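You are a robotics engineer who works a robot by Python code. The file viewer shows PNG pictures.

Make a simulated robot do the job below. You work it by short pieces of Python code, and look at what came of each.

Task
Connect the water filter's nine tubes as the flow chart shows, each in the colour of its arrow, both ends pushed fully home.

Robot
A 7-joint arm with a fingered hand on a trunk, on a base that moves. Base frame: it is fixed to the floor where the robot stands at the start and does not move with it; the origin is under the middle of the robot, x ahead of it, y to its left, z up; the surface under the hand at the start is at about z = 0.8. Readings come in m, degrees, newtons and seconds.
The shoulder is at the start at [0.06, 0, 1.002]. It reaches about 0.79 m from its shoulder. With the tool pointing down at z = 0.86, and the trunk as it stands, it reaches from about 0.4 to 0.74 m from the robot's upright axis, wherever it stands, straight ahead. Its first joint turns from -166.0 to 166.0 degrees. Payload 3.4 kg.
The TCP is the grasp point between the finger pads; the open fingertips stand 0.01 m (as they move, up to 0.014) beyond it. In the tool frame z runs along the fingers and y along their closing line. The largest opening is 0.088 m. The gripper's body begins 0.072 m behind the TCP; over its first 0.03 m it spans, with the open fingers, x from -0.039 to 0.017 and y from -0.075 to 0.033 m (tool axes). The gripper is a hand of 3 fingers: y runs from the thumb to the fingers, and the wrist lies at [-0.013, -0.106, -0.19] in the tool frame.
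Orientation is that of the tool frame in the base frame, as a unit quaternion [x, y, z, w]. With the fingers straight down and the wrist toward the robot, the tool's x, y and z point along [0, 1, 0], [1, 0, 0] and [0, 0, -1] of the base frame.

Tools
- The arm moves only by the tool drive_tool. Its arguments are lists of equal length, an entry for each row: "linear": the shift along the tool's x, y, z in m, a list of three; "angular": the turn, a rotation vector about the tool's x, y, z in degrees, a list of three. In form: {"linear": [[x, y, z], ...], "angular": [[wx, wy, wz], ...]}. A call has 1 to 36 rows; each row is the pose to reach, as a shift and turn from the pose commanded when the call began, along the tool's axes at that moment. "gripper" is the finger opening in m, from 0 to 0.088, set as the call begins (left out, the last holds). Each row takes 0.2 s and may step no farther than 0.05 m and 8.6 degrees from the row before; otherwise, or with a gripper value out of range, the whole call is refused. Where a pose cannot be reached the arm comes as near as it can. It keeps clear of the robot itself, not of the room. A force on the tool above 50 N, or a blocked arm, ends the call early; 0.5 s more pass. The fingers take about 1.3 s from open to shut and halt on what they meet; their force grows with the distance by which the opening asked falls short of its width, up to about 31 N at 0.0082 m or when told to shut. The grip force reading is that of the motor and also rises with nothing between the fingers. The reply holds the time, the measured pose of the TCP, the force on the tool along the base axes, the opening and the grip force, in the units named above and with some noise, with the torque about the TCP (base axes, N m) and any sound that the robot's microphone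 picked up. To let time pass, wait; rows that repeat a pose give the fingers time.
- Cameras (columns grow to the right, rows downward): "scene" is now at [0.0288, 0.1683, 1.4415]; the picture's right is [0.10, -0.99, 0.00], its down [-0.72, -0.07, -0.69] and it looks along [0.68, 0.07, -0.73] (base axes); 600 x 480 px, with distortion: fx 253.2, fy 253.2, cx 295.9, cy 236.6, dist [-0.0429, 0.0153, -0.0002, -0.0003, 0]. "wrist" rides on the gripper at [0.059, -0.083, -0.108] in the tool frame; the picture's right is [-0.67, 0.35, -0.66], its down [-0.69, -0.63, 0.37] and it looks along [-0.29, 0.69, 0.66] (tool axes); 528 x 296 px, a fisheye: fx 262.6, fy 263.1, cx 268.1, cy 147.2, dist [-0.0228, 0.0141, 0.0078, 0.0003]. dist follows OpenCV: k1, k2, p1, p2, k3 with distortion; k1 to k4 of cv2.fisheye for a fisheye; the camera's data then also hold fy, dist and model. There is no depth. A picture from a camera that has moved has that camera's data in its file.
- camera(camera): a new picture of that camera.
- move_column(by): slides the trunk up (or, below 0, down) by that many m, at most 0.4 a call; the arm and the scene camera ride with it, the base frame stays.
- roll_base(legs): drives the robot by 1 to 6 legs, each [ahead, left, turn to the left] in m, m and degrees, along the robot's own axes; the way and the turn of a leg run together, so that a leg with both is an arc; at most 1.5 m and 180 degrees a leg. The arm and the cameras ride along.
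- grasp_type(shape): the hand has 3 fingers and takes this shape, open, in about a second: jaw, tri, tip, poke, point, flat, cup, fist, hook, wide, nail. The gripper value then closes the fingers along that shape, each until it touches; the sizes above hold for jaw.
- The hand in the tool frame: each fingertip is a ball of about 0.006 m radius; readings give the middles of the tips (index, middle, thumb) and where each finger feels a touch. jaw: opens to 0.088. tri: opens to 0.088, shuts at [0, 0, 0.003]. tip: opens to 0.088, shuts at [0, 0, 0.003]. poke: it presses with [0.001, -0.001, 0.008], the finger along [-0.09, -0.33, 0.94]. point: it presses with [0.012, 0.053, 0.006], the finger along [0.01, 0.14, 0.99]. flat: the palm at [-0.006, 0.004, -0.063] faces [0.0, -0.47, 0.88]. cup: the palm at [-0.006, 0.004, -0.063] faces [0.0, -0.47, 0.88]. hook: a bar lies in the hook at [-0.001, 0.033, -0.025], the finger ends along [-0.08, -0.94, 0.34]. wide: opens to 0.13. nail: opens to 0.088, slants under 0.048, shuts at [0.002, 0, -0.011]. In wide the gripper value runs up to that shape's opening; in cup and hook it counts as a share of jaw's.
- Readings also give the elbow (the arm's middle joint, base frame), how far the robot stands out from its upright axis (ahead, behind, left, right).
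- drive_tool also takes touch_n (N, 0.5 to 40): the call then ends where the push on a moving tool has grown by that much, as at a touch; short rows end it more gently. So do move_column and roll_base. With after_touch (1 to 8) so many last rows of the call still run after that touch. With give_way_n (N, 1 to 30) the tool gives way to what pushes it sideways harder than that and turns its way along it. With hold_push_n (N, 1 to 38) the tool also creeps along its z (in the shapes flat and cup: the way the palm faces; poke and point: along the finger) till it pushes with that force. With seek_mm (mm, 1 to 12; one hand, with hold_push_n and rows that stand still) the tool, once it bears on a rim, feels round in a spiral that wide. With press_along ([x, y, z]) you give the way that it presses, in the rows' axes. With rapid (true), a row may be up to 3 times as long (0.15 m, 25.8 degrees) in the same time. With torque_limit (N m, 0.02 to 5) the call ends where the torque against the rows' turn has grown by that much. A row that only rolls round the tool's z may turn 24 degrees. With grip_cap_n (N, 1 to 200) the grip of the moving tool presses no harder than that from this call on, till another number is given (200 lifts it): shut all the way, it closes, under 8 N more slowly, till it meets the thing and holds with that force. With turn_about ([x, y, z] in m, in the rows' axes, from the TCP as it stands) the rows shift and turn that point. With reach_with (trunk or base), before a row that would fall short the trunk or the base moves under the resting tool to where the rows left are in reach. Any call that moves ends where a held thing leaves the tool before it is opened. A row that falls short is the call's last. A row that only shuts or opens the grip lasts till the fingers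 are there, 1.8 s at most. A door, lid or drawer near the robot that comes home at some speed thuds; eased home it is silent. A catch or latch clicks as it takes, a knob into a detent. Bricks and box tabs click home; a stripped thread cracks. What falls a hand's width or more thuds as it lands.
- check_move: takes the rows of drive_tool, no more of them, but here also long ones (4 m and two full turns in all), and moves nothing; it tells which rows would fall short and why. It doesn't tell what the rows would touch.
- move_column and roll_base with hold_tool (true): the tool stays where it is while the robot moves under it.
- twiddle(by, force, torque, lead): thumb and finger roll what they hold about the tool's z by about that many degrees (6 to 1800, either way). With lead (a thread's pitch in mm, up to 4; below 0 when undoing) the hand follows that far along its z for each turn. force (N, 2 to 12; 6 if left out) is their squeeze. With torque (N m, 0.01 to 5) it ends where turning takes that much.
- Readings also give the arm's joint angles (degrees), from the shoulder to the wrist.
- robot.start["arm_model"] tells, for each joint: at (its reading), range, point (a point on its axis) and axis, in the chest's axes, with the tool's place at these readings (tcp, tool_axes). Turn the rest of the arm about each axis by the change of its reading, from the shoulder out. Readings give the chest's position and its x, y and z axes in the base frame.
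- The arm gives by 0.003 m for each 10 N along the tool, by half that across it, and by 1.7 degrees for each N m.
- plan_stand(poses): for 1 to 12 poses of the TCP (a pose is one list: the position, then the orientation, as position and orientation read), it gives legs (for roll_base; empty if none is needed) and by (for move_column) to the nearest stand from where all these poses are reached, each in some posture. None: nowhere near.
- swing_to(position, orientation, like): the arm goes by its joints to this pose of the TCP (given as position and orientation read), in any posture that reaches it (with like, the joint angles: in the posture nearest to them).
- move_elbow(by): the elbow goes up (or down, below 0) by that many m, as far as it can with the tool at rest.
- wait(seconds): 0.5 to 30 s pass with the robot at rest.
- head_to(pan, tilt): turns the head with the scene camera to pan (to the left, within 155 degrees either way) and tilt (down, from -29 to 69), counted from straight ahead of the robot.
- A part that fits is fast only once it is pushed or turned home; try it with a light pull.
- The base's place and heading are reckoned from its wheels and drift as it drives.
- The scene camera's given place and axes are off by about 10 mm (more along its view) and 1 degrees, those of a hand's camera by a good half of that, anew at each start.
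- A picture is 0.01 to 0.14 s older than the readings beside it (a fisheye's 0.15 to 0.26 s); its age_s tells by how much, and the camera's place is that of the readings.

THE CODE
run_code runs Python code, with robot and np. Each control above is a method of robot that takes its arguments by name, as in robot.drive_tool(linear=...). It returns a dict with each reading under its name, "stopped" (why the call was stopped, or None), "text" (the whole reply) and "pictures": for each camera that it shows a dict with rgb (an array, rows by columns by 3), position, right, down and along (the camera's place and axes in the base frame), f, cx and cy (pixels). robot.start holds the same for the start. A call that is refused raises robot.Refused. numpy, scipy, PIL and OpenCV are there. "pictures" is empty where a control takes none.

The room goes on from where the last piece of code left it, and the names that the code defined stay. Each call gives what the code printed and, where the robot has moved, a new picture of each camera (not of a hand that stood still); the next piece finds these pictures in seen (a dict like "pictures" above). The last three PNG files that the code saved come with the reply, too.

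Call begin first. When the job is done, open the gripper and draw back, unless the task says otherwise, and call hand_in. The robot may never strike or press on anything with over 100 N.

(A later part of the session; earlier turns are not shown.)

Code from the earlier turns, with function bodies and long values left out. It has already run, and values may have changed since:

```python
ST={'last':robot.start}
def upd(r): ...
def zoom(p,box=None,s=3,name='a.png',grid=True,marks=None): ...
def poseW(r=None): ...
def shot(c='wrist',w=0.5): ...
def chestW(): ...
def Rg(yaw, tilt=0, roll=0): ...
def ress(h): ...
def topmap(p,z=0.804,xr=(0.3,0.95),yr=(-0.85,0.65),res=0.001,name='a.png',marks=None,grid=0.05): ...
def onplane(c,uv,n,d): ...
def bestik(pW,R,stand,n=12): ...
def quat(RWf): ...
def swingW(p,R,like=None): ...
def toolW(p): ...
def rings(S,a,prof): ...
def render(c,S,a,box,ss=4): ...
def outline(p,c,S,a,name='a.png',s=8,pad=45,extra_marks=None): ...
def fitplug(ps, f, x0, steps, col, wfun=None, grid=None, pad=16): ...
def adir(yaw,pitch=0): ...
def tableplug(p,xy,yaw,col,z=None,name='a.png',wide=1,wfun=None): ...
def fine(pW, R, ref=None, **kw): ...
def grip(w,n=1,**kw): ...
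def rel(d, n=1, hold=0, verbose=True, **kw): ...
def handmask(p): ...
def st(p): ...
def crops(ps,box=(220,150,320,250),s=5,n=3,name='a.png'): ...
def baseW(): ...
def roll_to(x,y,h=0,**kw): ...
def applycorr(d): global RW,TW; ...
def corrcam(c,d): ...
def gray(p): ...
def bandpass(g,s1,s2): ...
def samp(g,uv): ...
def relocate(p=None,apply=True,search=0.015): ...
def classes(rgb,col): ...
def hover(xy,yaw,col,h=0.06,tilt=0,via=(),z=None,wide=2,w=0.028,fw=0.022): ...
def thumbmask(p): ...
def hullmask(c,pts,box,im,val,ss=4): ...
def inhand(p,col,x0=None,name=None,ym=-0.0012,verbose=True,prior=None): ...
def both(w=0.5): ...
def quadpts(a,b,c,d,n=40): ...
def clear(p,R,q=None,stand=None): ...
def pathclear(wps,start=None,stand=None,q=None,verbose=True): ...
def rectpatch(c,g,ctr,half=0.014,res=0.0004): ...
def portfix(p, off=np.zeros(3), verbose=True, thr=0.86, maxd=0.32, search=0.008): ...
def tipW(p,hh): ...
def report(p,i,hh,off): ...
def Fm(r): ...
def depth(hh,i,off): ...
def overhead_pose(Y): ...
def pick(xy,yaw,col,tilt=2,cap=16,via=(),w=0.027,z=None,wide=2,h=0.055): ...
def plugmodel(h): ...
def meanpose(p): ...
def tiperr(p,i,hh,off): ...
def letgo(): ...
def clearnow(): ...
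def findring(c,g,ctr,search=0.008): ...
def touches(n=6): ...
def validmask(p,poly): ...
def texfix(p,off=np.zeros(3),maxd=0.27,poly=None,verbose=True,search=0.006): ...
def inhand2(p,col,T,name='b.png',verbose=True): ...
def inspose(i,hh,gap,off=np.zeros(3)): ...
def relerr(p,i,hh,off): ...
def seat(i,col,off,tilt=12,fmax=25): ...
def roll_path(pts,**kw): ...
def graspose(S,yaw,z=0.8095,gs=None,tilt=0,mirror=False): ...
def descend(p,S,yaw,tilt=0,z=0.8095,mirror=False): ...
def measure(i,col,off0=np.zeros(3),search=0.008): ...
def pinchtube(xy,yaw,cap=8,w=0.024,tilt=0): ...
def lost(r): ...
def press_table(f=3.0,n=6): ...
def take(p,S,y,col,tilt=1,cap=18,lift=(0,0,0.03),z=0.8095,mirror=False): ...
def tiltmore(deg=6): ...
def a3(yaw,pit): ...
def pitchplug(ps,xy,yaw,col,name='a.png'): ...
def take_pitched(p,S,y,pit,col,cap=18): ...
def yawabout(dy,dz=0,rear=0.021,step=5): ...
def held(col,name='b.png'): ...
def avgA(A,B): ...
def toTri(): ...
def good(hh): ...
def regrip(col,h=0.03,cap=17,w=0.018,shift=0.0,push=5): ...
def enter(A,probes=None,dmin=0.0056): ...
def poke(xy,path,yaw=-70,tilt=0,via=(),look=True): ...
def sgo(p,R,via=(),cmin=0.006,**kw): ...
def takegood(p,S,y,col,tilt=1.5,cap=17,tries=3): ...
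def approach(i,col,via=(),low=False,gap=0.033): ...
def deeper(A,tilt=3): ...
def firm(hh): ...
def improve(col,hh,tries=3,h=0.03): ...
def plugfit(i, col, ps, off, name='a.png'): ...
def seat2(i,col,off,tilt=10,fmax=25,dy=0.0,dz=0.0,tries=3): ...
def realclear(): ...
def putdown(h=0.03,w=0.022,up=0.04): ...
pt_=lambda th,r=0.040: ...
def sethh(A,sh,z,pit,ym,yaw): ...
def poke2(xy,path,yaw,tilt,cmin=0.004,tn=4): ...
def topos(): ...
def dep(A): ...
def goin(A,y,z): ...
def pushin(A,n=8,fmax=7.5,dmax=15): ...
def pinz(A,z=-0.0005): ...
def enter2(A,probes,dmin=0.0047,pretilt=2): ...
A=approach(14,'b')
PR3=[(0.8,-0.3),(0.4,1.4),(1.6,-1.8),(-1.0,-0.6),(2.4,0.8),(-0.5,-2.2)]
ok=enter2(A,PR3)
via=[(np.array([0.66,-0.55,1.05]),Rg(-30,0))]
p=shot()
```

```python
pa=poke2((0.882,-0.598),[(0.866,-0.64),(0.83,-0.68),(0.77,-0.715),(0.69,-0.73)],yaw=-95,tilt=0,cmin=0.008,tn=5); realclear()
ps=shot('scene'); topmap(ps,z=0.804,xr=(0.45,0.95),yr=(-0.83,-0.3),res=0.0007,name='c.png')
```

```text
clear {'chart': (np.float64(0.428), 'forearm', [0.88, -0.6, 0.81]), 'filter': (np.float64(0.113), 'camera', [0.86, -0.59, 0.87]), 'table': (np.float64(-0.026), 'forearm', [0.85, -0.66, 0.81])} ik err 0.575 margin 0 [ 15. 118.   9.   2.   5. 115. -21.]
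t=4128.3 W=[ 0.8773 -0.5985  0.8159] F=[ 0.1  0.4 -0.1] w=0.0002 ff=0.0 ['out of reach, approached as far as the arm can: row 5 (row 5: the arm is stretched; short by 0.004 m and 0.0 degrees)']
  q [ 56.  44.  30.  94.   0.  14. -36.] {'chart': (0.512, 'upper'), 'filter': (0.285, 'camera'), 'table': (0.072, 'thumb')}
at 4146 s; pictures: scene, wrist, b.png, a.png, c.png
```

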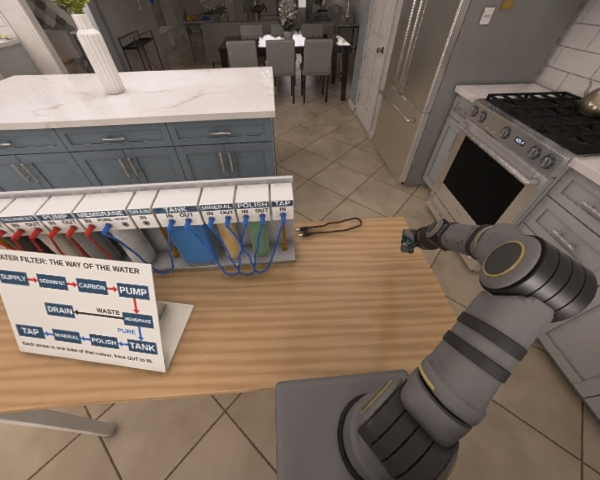

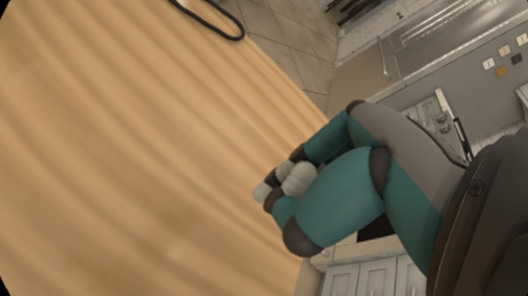

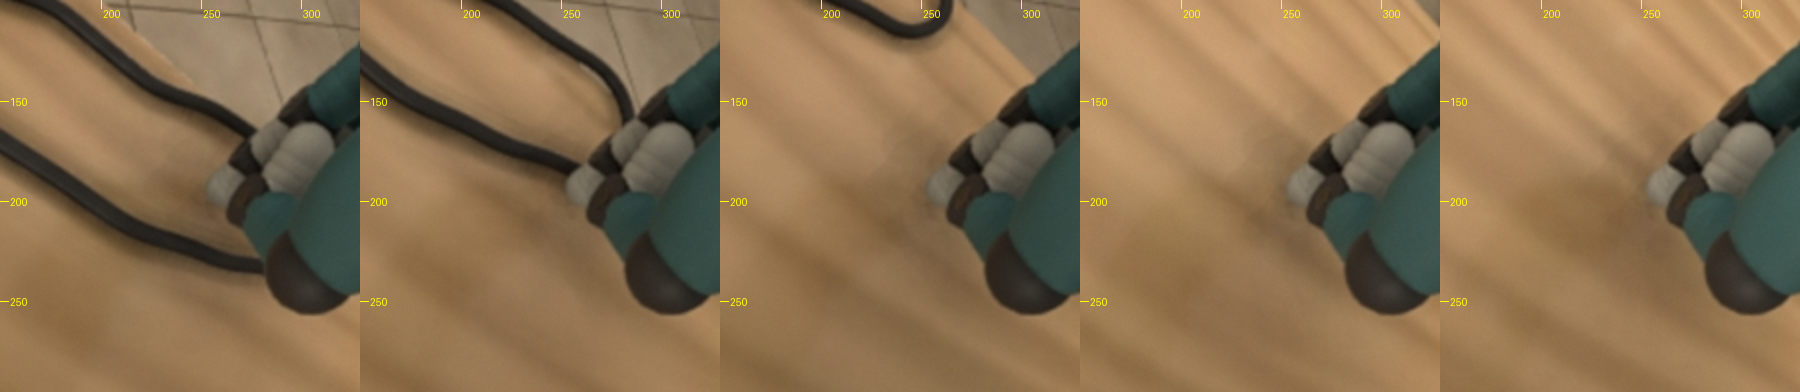

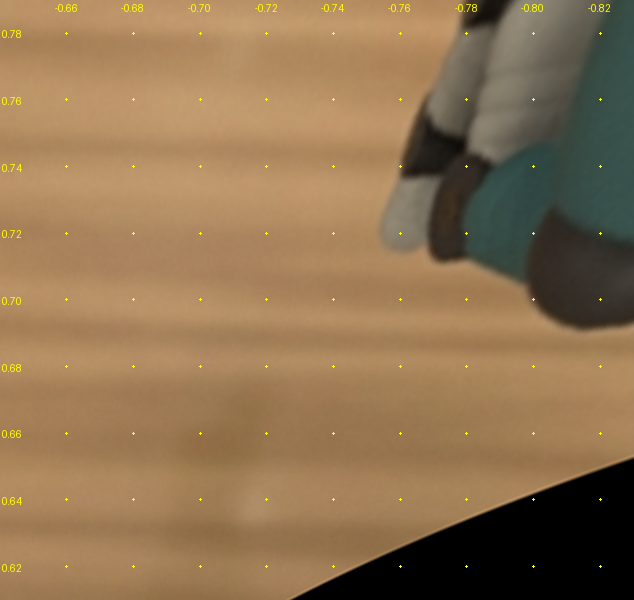

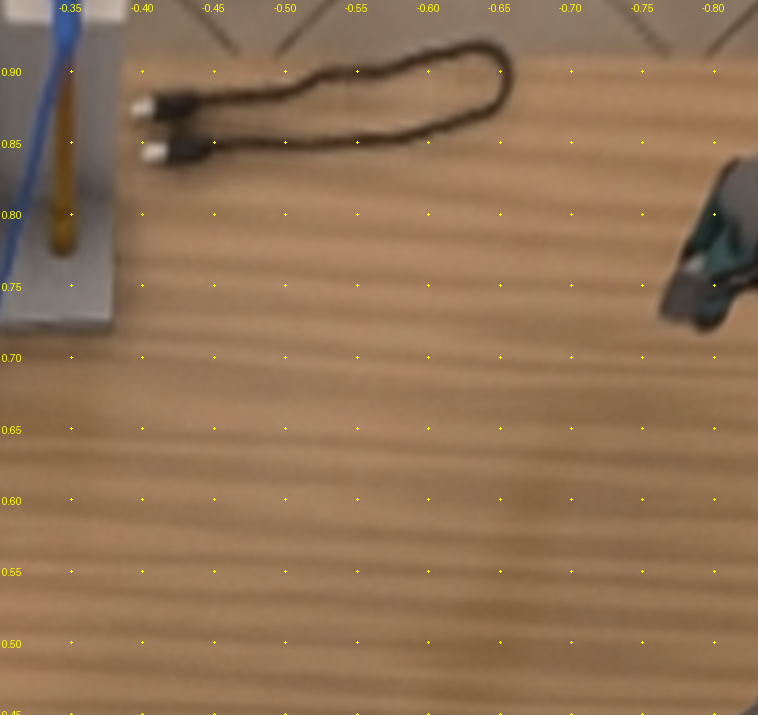

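```python
print(poseW()); print(baseW())
```

```text
(array([ 0.6839, -0.7297,  0.8663]), array([[ 0.0903,  0.9959,  0.0055],
       [ 0.9959, -0.0903, -0.0014],
       [-0.0009,  0.0056, -1.    ]]))
[ 0.1509 -0.4897 -0.0547]
at 4146 s; pictures: none, as the robot has not moved
```

```python
ps=shot('scene'); pw=shot('wrist')
from PIL import Image
Image.fromarray(ps['rgb']).resize((1200,960),Image.LANCZOS).save('s.png')
topmap(ps,z=0.804,xr=(0.3,0.95),yr=(-0.85,-0.2),res=0.0007,name='a.png')
Image.fromarray(pw['rgb']).resize((1056,592),Image.LANCZOS).save('b.png')
```

```text
at 4147 s; pictures: scene, wrist, s.png, a.png, b.png
```

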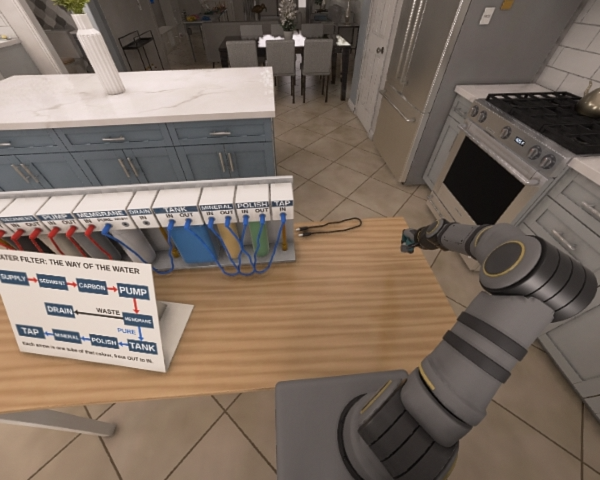

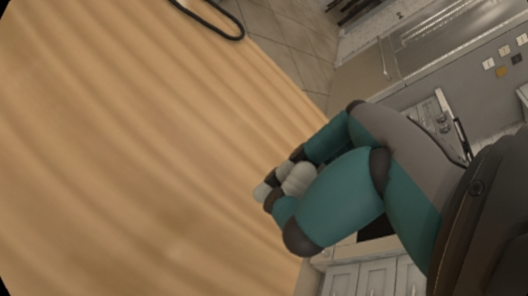

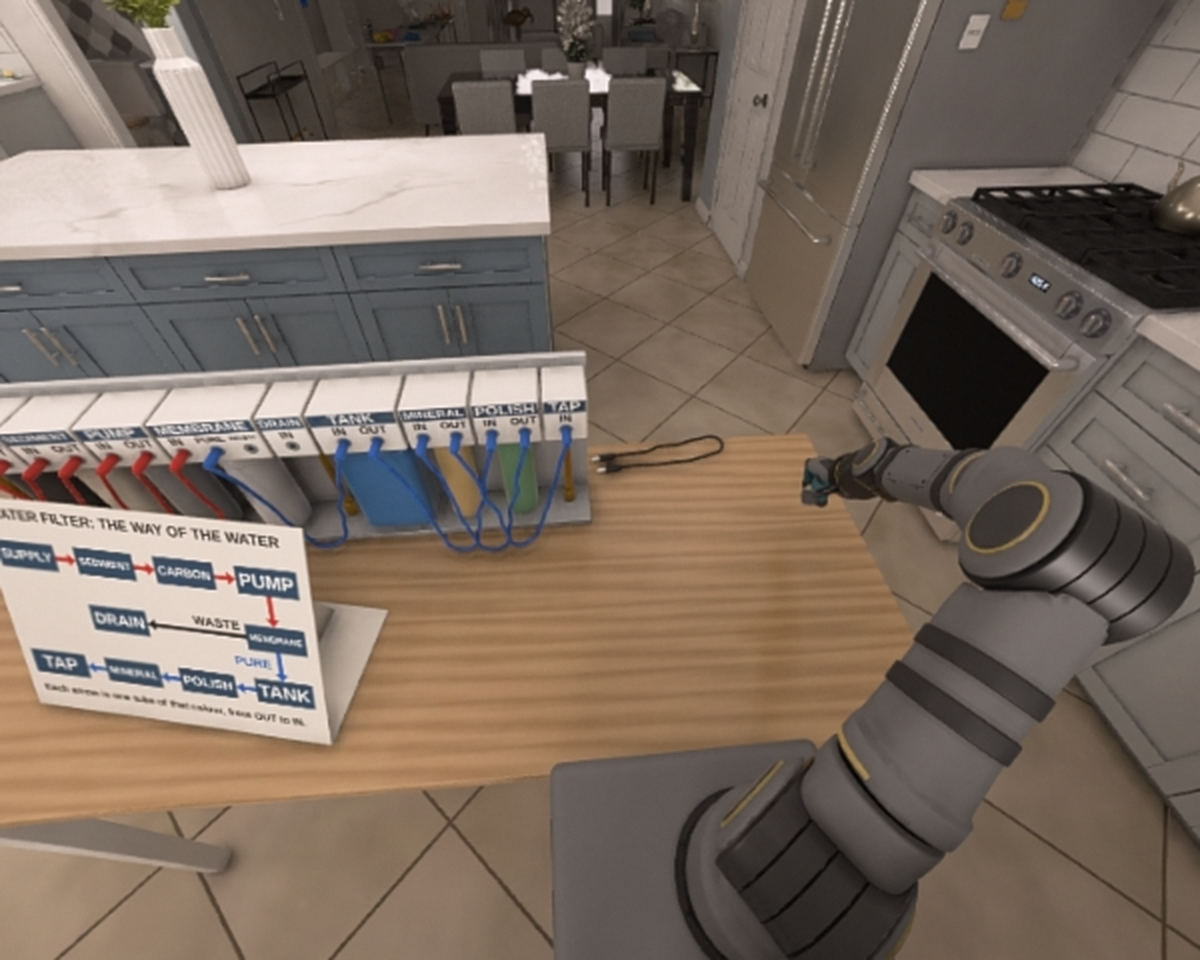

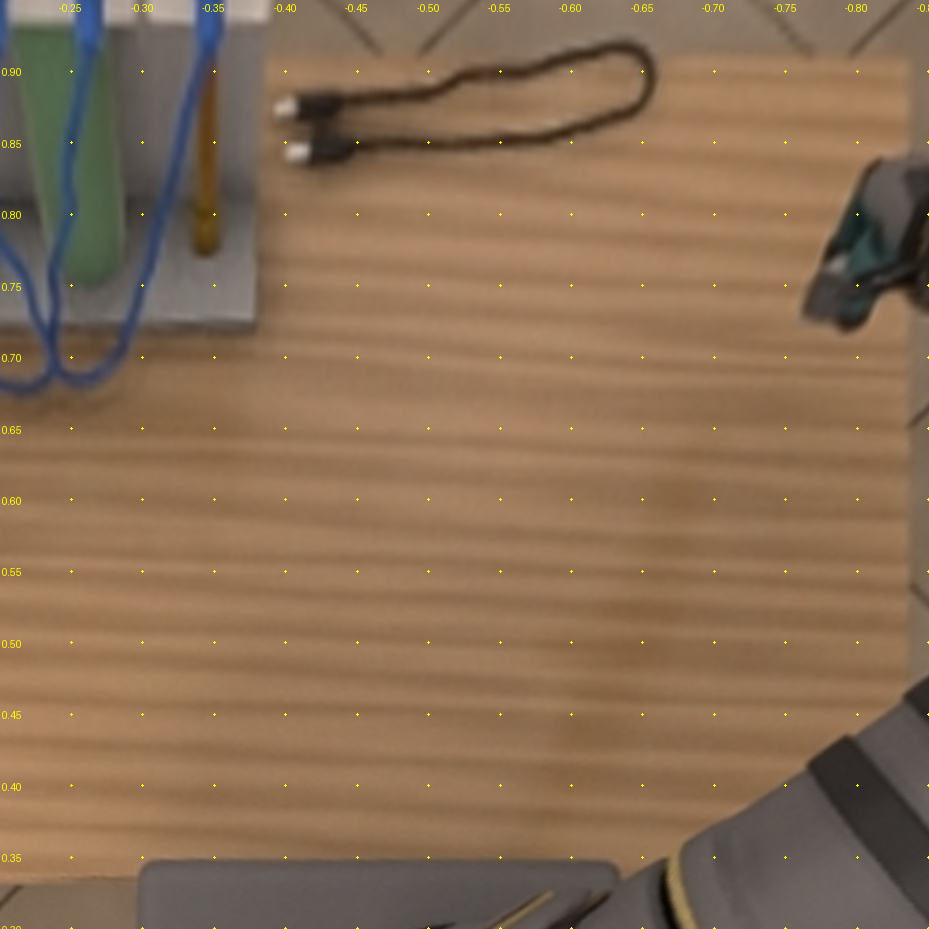

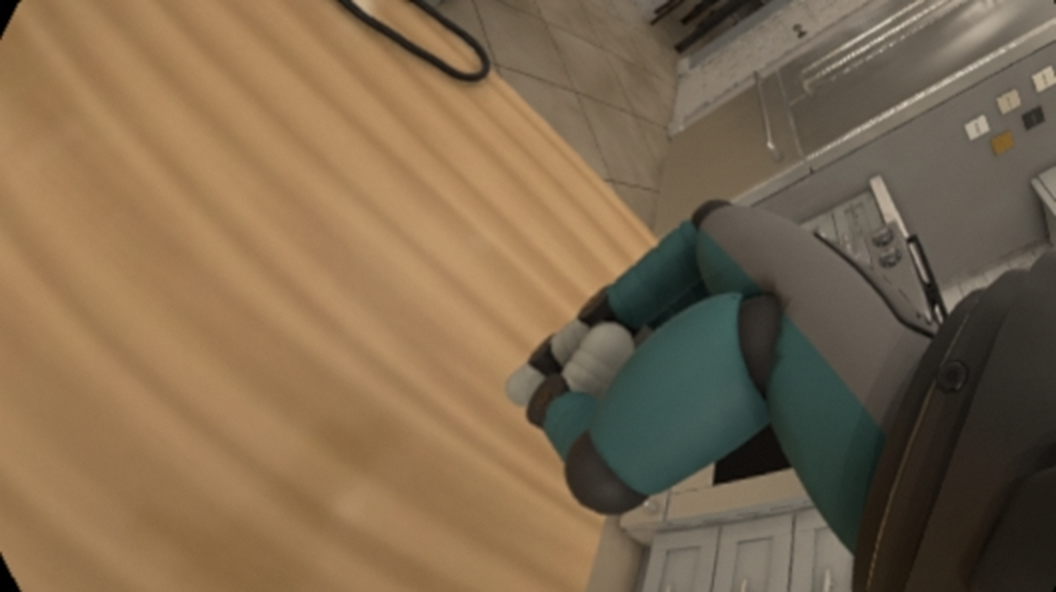

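```python
print(chestW()[:3,3])
for xy in [(0.882,-0.598),(0.87,-0.53),(0.868,-0.5),(0.875,-0.56)]:
    for yaw in (-95,-90,-80):
        R=Rg(yaw,0)
        w,me,q=pathclear([(np.array([xy[0],xy[1],0.85]),R),(np.array([xy[0],xy[1],0.803]),R)],verbose=False)
        print(xy,yaw,round(me,4),q.round(0),w['filter'])
```

```text
[ 0.1509 -0.4897  1.0721]
(0.882, -0.598) -95 0.0052 [12. 94.  6.  8. -1. 41. -8.] (np.float64(0.118), 'camera', [0.88, -0.6, 0.8])
(0.882, -0.598) -90 0.009 [ 14.  87.  12.  21.  -3.  37. -16.] (np.float64(0.126), 'camera', [0.88, -0.6, 0.8])
(0.882, -0.598) -80 0.0159 [ 19.  86.  23.  23.  -6.  38. -30.] (np.float64(0.143), 'camera', [0.88, -0.6, 0.85])
(0.87, -0.53) -95 0.0001 [ 4. 76. -1. 41.  0. 26.  1.] (np.float64(0.053), 'camera', [0.87, -0.53, 0.8])
(0.87, -0.53) -90 0.0001 [ 7. 77.  5. 40. -1. 27. -7.] (np.float64(0.062), 'camera', [0.87, -0.53, 0.8])
(0.87, -0.53) -80 0.0001 [ 12.  80.  17.  34.  -4.  32. -22.] (np.float64(0.08), 'camera', [0.87, -0.53, 0.85])
(0.868, -0.5) -95 0.0001 [-0. 74. -4. 44.  1. 25.  5.] (np.float64(0.025), 'camera', [0.87, -0.5, 0.85])
(0.868, -0.5) -90 0.0001 [ 3. 75.  2. 43. -0. 25. -3.] (np.float64(0.035), 'camera', [0.87, -0.5, 0.8])
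(0.868, -0.5) -80 0.0001 [  9.  78.  14.  39.  -4.  29. -18.] (np.float64(0.054), 'camera', [0.87, -0.5, 0.8])
(0.875, -0.56) -95 0.0001 [ 8. 80.  2. 33. -1. 30. -3.] (np.float64(0.081), 'camera', [0.88, -0.56, 0.8])
(0.875, -0.56) -90 0.0001 [ 11.  82.   8.  30.  -2.  32. -11.] (np.float64(0.089), 'camera', [0.88, -0.56, 0.85])
(0.875, -0.56) -80 0.0006 [ 13.  91.  20.  14.  -4.  42. -27.] (np.float64(0.108), 'camera', [0.88, -0.56, 0.8])
at 4147 s; pictures: none, as the robot has not moved
```

```python
def poke3(xy,path,R,cmin=0.006,tn=4,lift=0.05):
    if ST['last'].get('shape','')!='poke': upd(robot.grasp_type(shape='poke'))
    ft=np.array([0.002,0.002,0.0023])
    t=np.array([xy[0],xy[1],0.826])-R@ft
    wp=[(t+[-0.005,0,0.03],R),(t,R)]
    w,me,_=pathclear(wp+[(t+[0,0,-0.022],R)]+[(np.array([a,b,0.806])-R@ft,R) for a,b in path])
    if min(w['chart'][0],w['filter'][0])<cmin or me>0.002: print('too near / far'); return
    sgo(*wp[-1],via=wp[:-1],step=0.02,hold=1,verbose=False,cmin=cmin)
    pa=shot(); pt,Rt=toolW(pa); e=np.array([xy[0],xy[1],0.806])-(0.5*pt+0.5*poseW()[0]+Rt@ft)
    rel([e[0],e[1],-0.004],1,hold=1,verbose=False)
    r=rel([0,0,e[2]+0.002],6,touch_n=1.8); rel([0,0,0.001],1,verbose=False)
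    ps=[shot()]; cur=np.array(xy,float)
    for q in path:
        d=np.array(q)-cur; cur=np.array(q,float); r=rel([d[0],d[1],0],min(36,max(2,int(np.linalg.norm(d)/0.006))),touch_n=tn,verbose=False)
        if r['stopped']: print(r['stopped'][:60])
        ps.append(shot()); print(poseW()[0].round(4))
    if lift: rel([0,0,lift],3,verbose=False)
    pa=shot()
    crops(ps,box=(150,100,330,296),s=2,name='b.png',n=len(ps))
    c=np.array(path[-1]); topmap(pa,z=0.806,xr=(c[0]-0.08,c[0]+0.1),yr=(c[1]-0.1,c[1]+0.09),res=0.0003,name='a.png',grid=0.02)
    return pa
R=Rg(-95,0,7); print(R[:,2])
pa=poke3((0.882,-0.598),[(0.884,-0.635),(0.85,-0.68),(0.78,-0.71)],R,lift=0)
ps=shot('scene'); topmap(ps,z=0.804,xr=(0.3,0.95),yr=(-0.85,-0.2),res=0.0007,name='c.png')
```

```text
[ 0.1214 -0.0106 -0.9925]
clear {'chart': (np.float64(0.438), 'upper', [0.88, -0.6, 0.81]), 'filter': (np.float64(0.12), 'camera', [0.88, -0.6, 0.83]), 'table': (np.float64(0.008), 'thumb', [0.88, -0.6, 0.81])} ik err 0.000 margin 30 [ 44.  63.  26.  74.   1.   7. -36.]
t=4153.4 W=[ 0.8801 -0.6011  0.809 ] F=[-0.3  0.1 -0.4] w=0.0002 ff=0.0 ["stopped in row 6: the force on the tool changed by as much as was asked; the commanded pose now lies on the row's line, as far along as the tool got"]
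[ 0.8815 -0.6371  0.8104]
[ 0.8484 -0.6799  0.8104]
[ 0.7768 -0.7117  0.8118]
at 4165 s; pictures: scene, wrist, b.png, a.png, c.png
```

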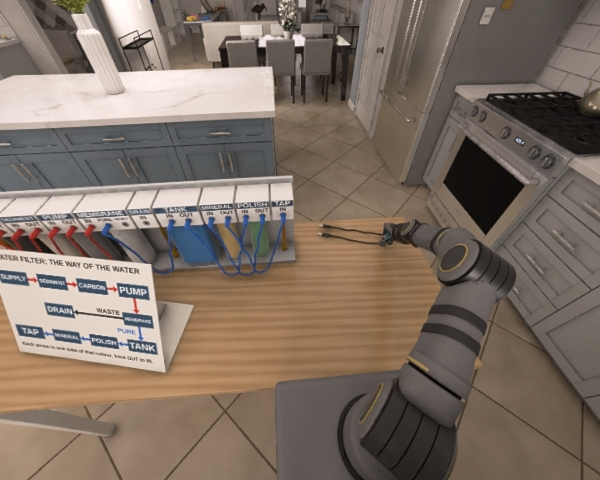

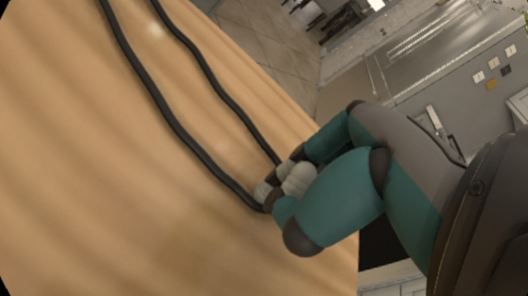

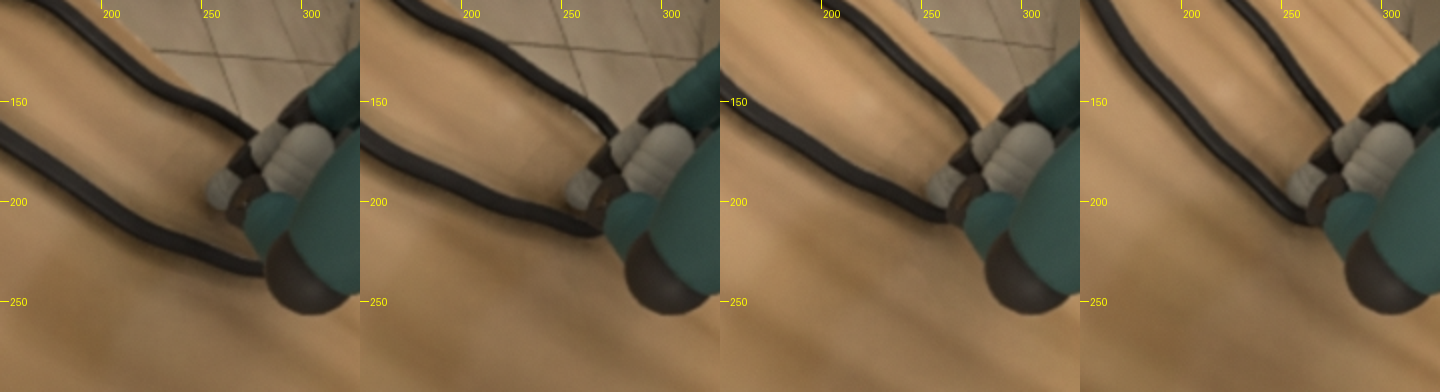

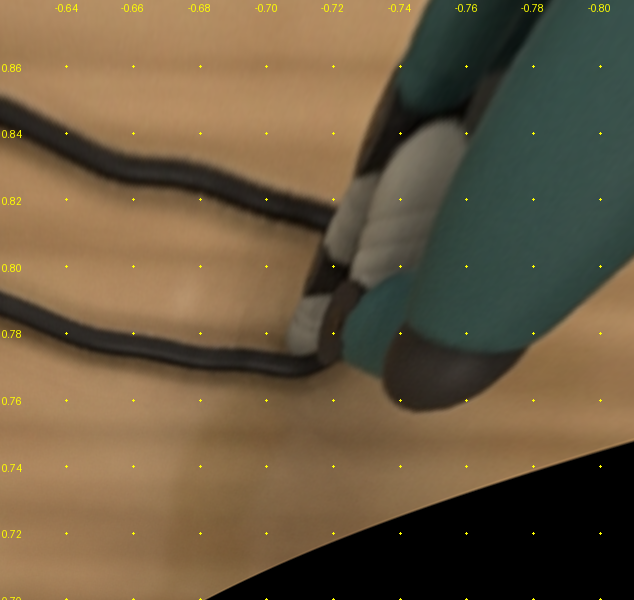

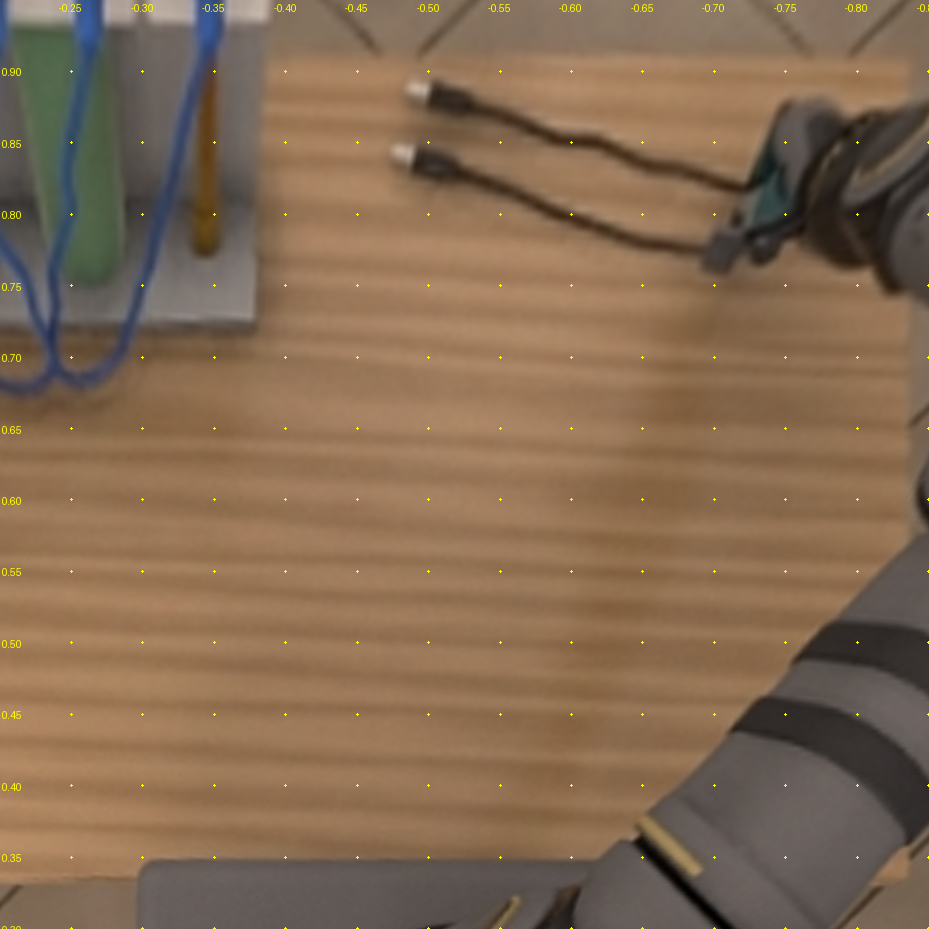

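```python
r=rel([-0.06,-0.035,-0.002],12,touch_n=4,verbose=False); print(poseW()[0].round(4),r['stopped'])
ps=shot('scene'); topmap(ps,z=0.804,xr=(0.3,0.95),yr=(-0.85,-0.2),res=0.001,name='a.png')
w,me,q=pathclear([(np.array([0.52,-0.74,0.81]),Rg(-95,0,7))])
```

```text
[ 0.7329 -0.7378  0.8092] stopped in row 11: the force on the tool changed by as much as was asked; the commanded pose now lies on the row's line, as far along as the tool got
clear {'chart': (np.float64(0.52), 'upper', [0.71, -0.74, 0.81]), 'filter': (np.float64(0.294), 'camera', [0.71, -0.74, 0.81]), 'table': (np.float64(0.011), 'thumb', [0.63, -0.74, 0.81])} ik err 0.000 margin 20 [106.  53.  52. 127. -16.  -5. -53.]
at 4168 s; pictures: scene, wrist, a.png
```

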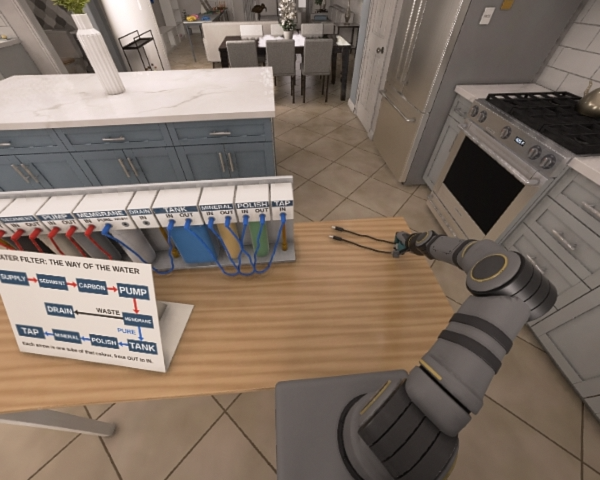

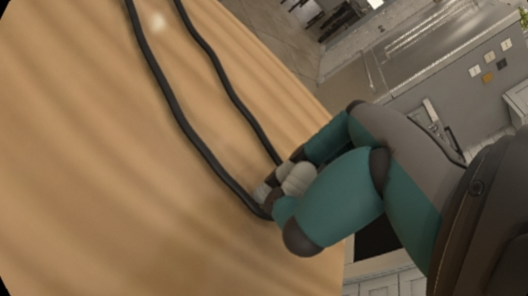

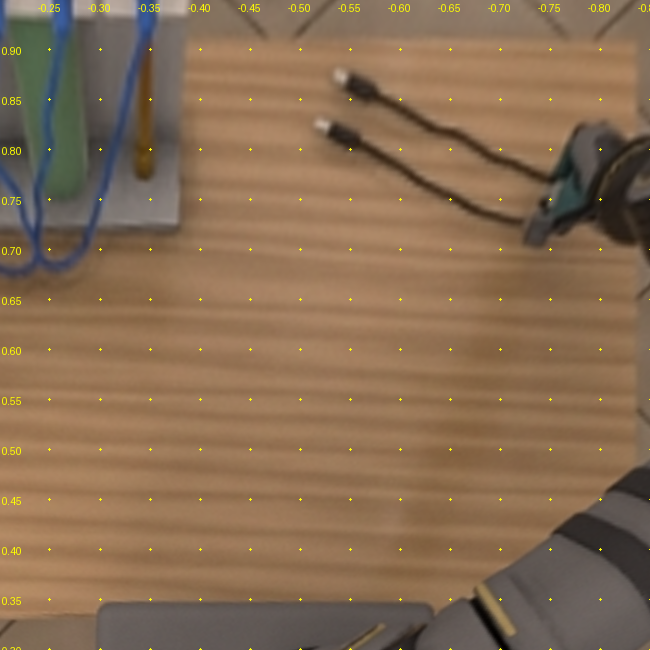

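```python
rel([0,0,0.0013],1,verbose=False)
for k in range(3):
    z=poseW()[0][2]
    r=rel([-0.06,0.0,np.clip(0.8105-z,-0.001,0.001)],10,touch_n=4,verbose=False); print(poseW()[0].round(4),r['stopped'])
ps=shot('scene'); topmap(ps,z=0.804,xr=(0.3,0.95),yr=(-0.85,-0.2),res=0.0008,name='a.png')
```

```text
[ 0.6726 -0.7386  0.81  ] None
[ 0.614  -0.7371  0.8101] None
[ 0.554  -0.7382  0.8122] None
at 4179 s; pictures: scene, wrist, a.png
```

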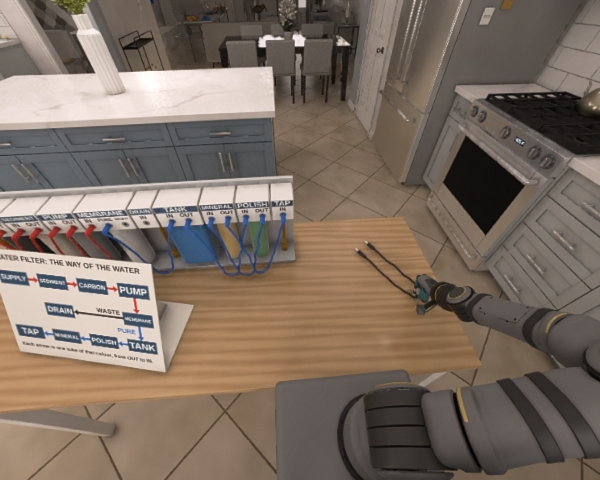

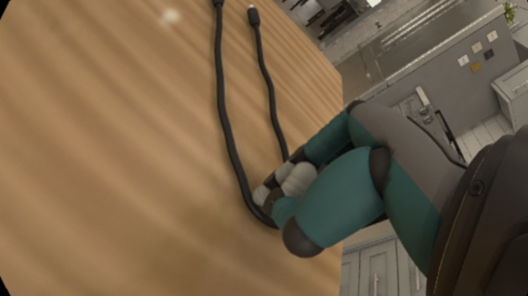

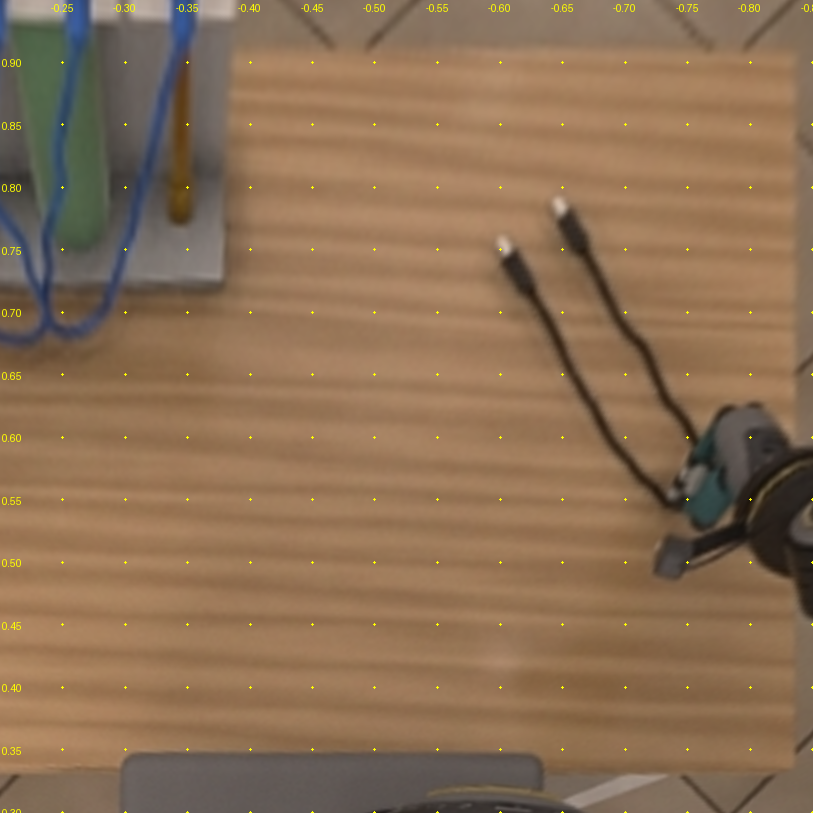

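```python
rel([0,0,0.04],3,verbose=False)
pa=poke3((0.742,-0.653),[(0.728,-0.68),(0.712,-0.712)],Rg(-85,0,0))
ps=shot('scene'); topmap(ps,z=0.804,xr=(0.45,0.92),yr=(-0.85,-0.4),res=0.0006,name='c.png')
```

```text
clear {'chart': (np.float64(0.497), 'upper', [0.74, -0.66, 0.81]), 'filter': (np.float64(0.216), 'camera', [0.74, -0.66, 0.86]), 'table': (np.float64(0.012), 'thumb', [0.74, -0.66, 0.81])} ik err 0.000 margin 25 [ 56.  59.  34.  84.  -8.  15. -42.]
t=4186.1 W=[ 0.7395 -0.6553  0.8084] F=[0.2 0.1 0.7] w=0.0002 ff=0.0 ["stopped in row 6: the force on the tool changed by as much as was asked; the commanded pose now lies on the row's line, as far along as the tool got"]
[ 0.7257 -0.6812  0.8102]
[ 0.708  -0.7147  0.8097]
at 4194 s; pictures: scene, wrist, b.png, a.png, c.png
```

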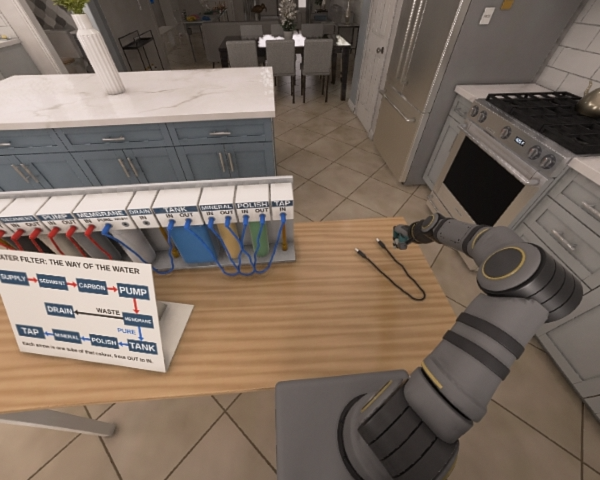

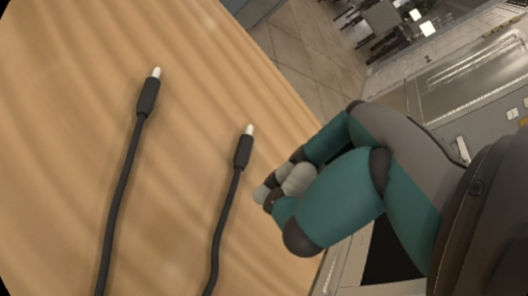

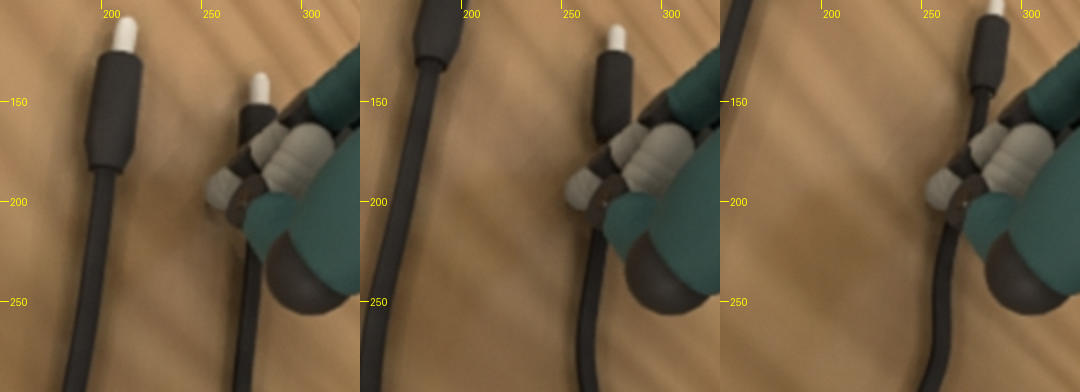

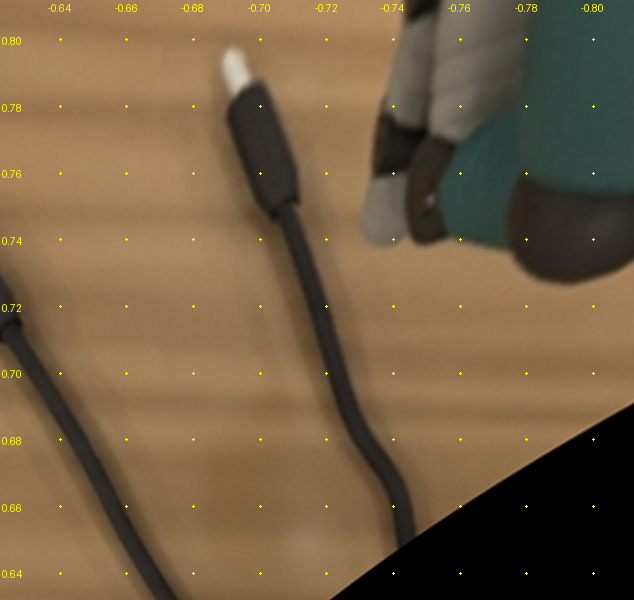

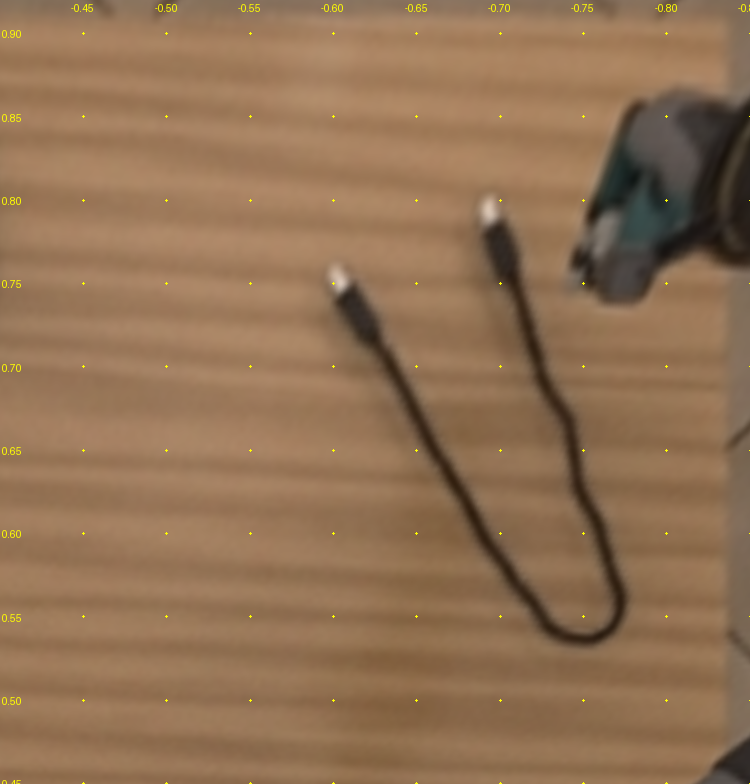

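```python
pa=poke3((0.688,-0.654),[(0.698,-0.625),(0.703,-0.595),(0.703,-0.565)],Rg(-85,0,0))
ps=shot('scene'); topmap(ps,z=0.804,xr=(0.45,0.92),yr=(-0.85,-0.4),res=0.0006,name='c.png')
```

```text
clear {'chart': (np.float64(0.462), 'camera', [0.7, -0.57, 0.81]), 'filter': (np.float64(0.164), 'finger', [0.7, -0.57, 0.81]), 'table': (np.float64(0.012), 'thumb', [0.69, -0.66, 0.81])} ik err 0.000 margin 42 [ 34.  45.  23. 105.  -1.  -2. -27.]
t=4198.9 W=[ 0.6855 -0.6546  0.8084] F=[-1.   0.5  2.5] w=0.0002 ff=0.1 ['touch: [[0.0036, 0.0019, 0.0082], -, -]', "stopped in row 6: the force on the tool changed by as much as was asked; the commanded pose now lies on the row's line, as far along as the tool got"]
[ 0.6953 -0.6264  0.8115]
[ 0.6998 -0.5972  0.8102]
[ 0.7012 -0.567   0.8104]
at 4209 s; pictures: scene, wrist, b.png, a.png, c.png
```

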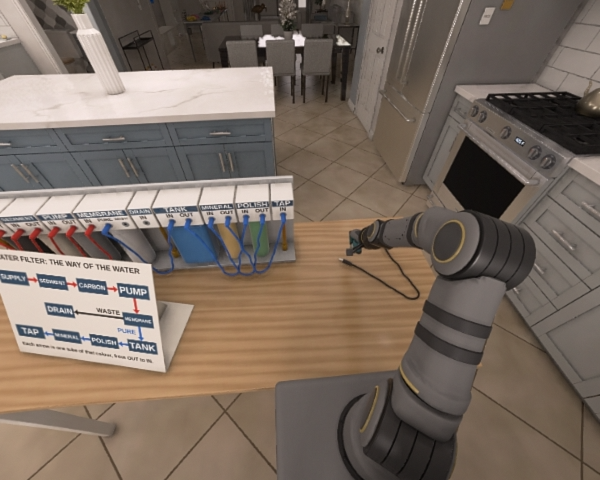

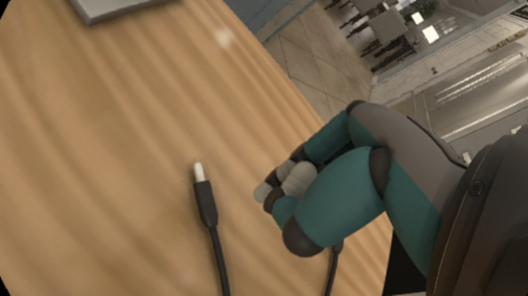

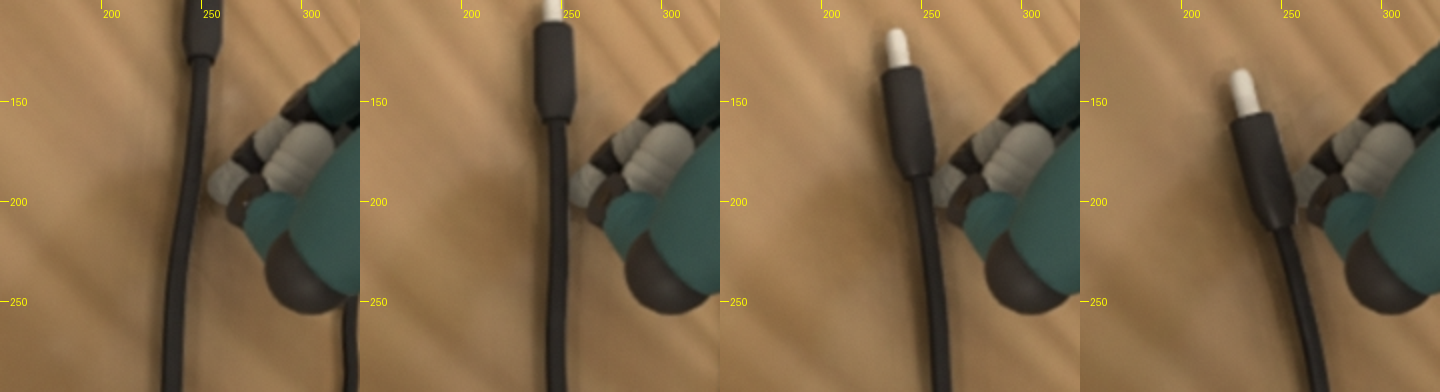

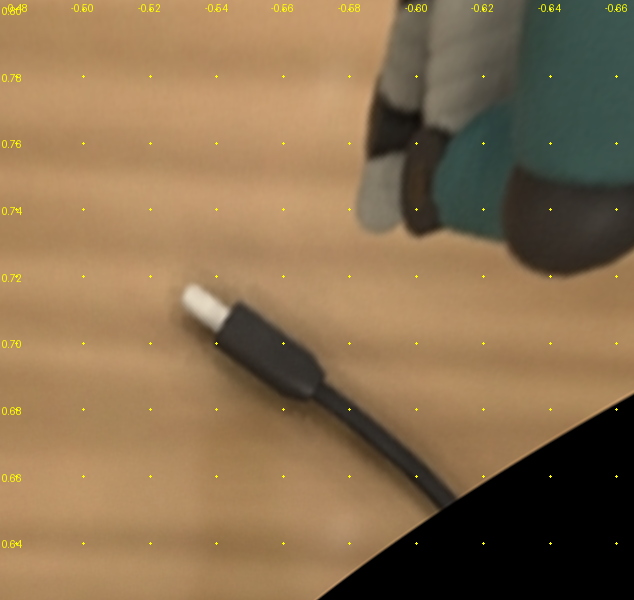

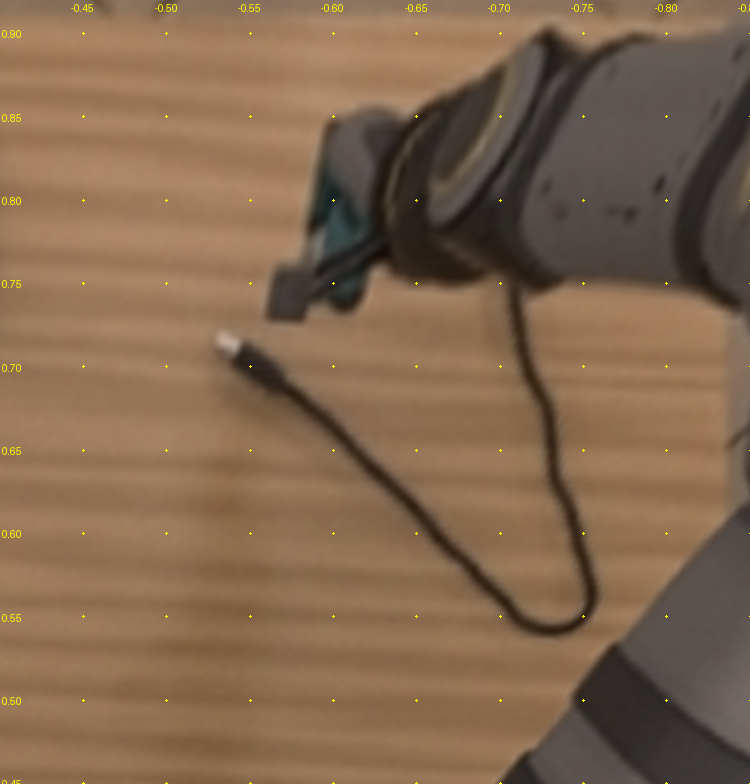

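```python
sgo(np.array([0.60,-0.69,0.93]),Rg(-85,0),verbose=False,hold=1); robot.wait(seconds=2)
pa=poke3((0.622,-0.672),[(0.606,-0.652),(0.596,-0.636),(0.586,-0.62)],Rg(-85,0,0),lift=0)
ps=shot('scene'); topmap(ps,z=0.804,xr=(0.45,0.92),yr=(-0.85,-0.4),res=0.0006,name='c.png')
```

```text
clear {'chart': (np.float64(0.507), 'camera', [0.58, -0.62, 0.81]), 'filter': (np.float64(0.239), 'finger', [0.58, -0.62, 0.81]), 'table': (np.float64(0.012), 'thumb', [0.62, -0.67, 0.81])} ik err 0.000 margin 20 [ 70.  42.  42. 127.  -3.  -7. -45.]
t=4217.3 W=[ 0.6193 -0.6741  0.8098] F=[ 0.1 -0.4  1.6] w=0.0002 ff=0.1 ['touch: [[0.0041, 0.0033, 0.0086], -, -]', "stopped in row 6: the force on the tool changed by as much as was asked; the commanded pose now lies on the row's line, as far along as the tool got"]
[ 0.602  -0.6529  0.8112]
[ 0.5923 -0.6374  0.8113]
[ 0.5826 -0.6206  0.812 ]
at 4229 s; pictures: scene, wrist, b.png, a.png, c.png
```

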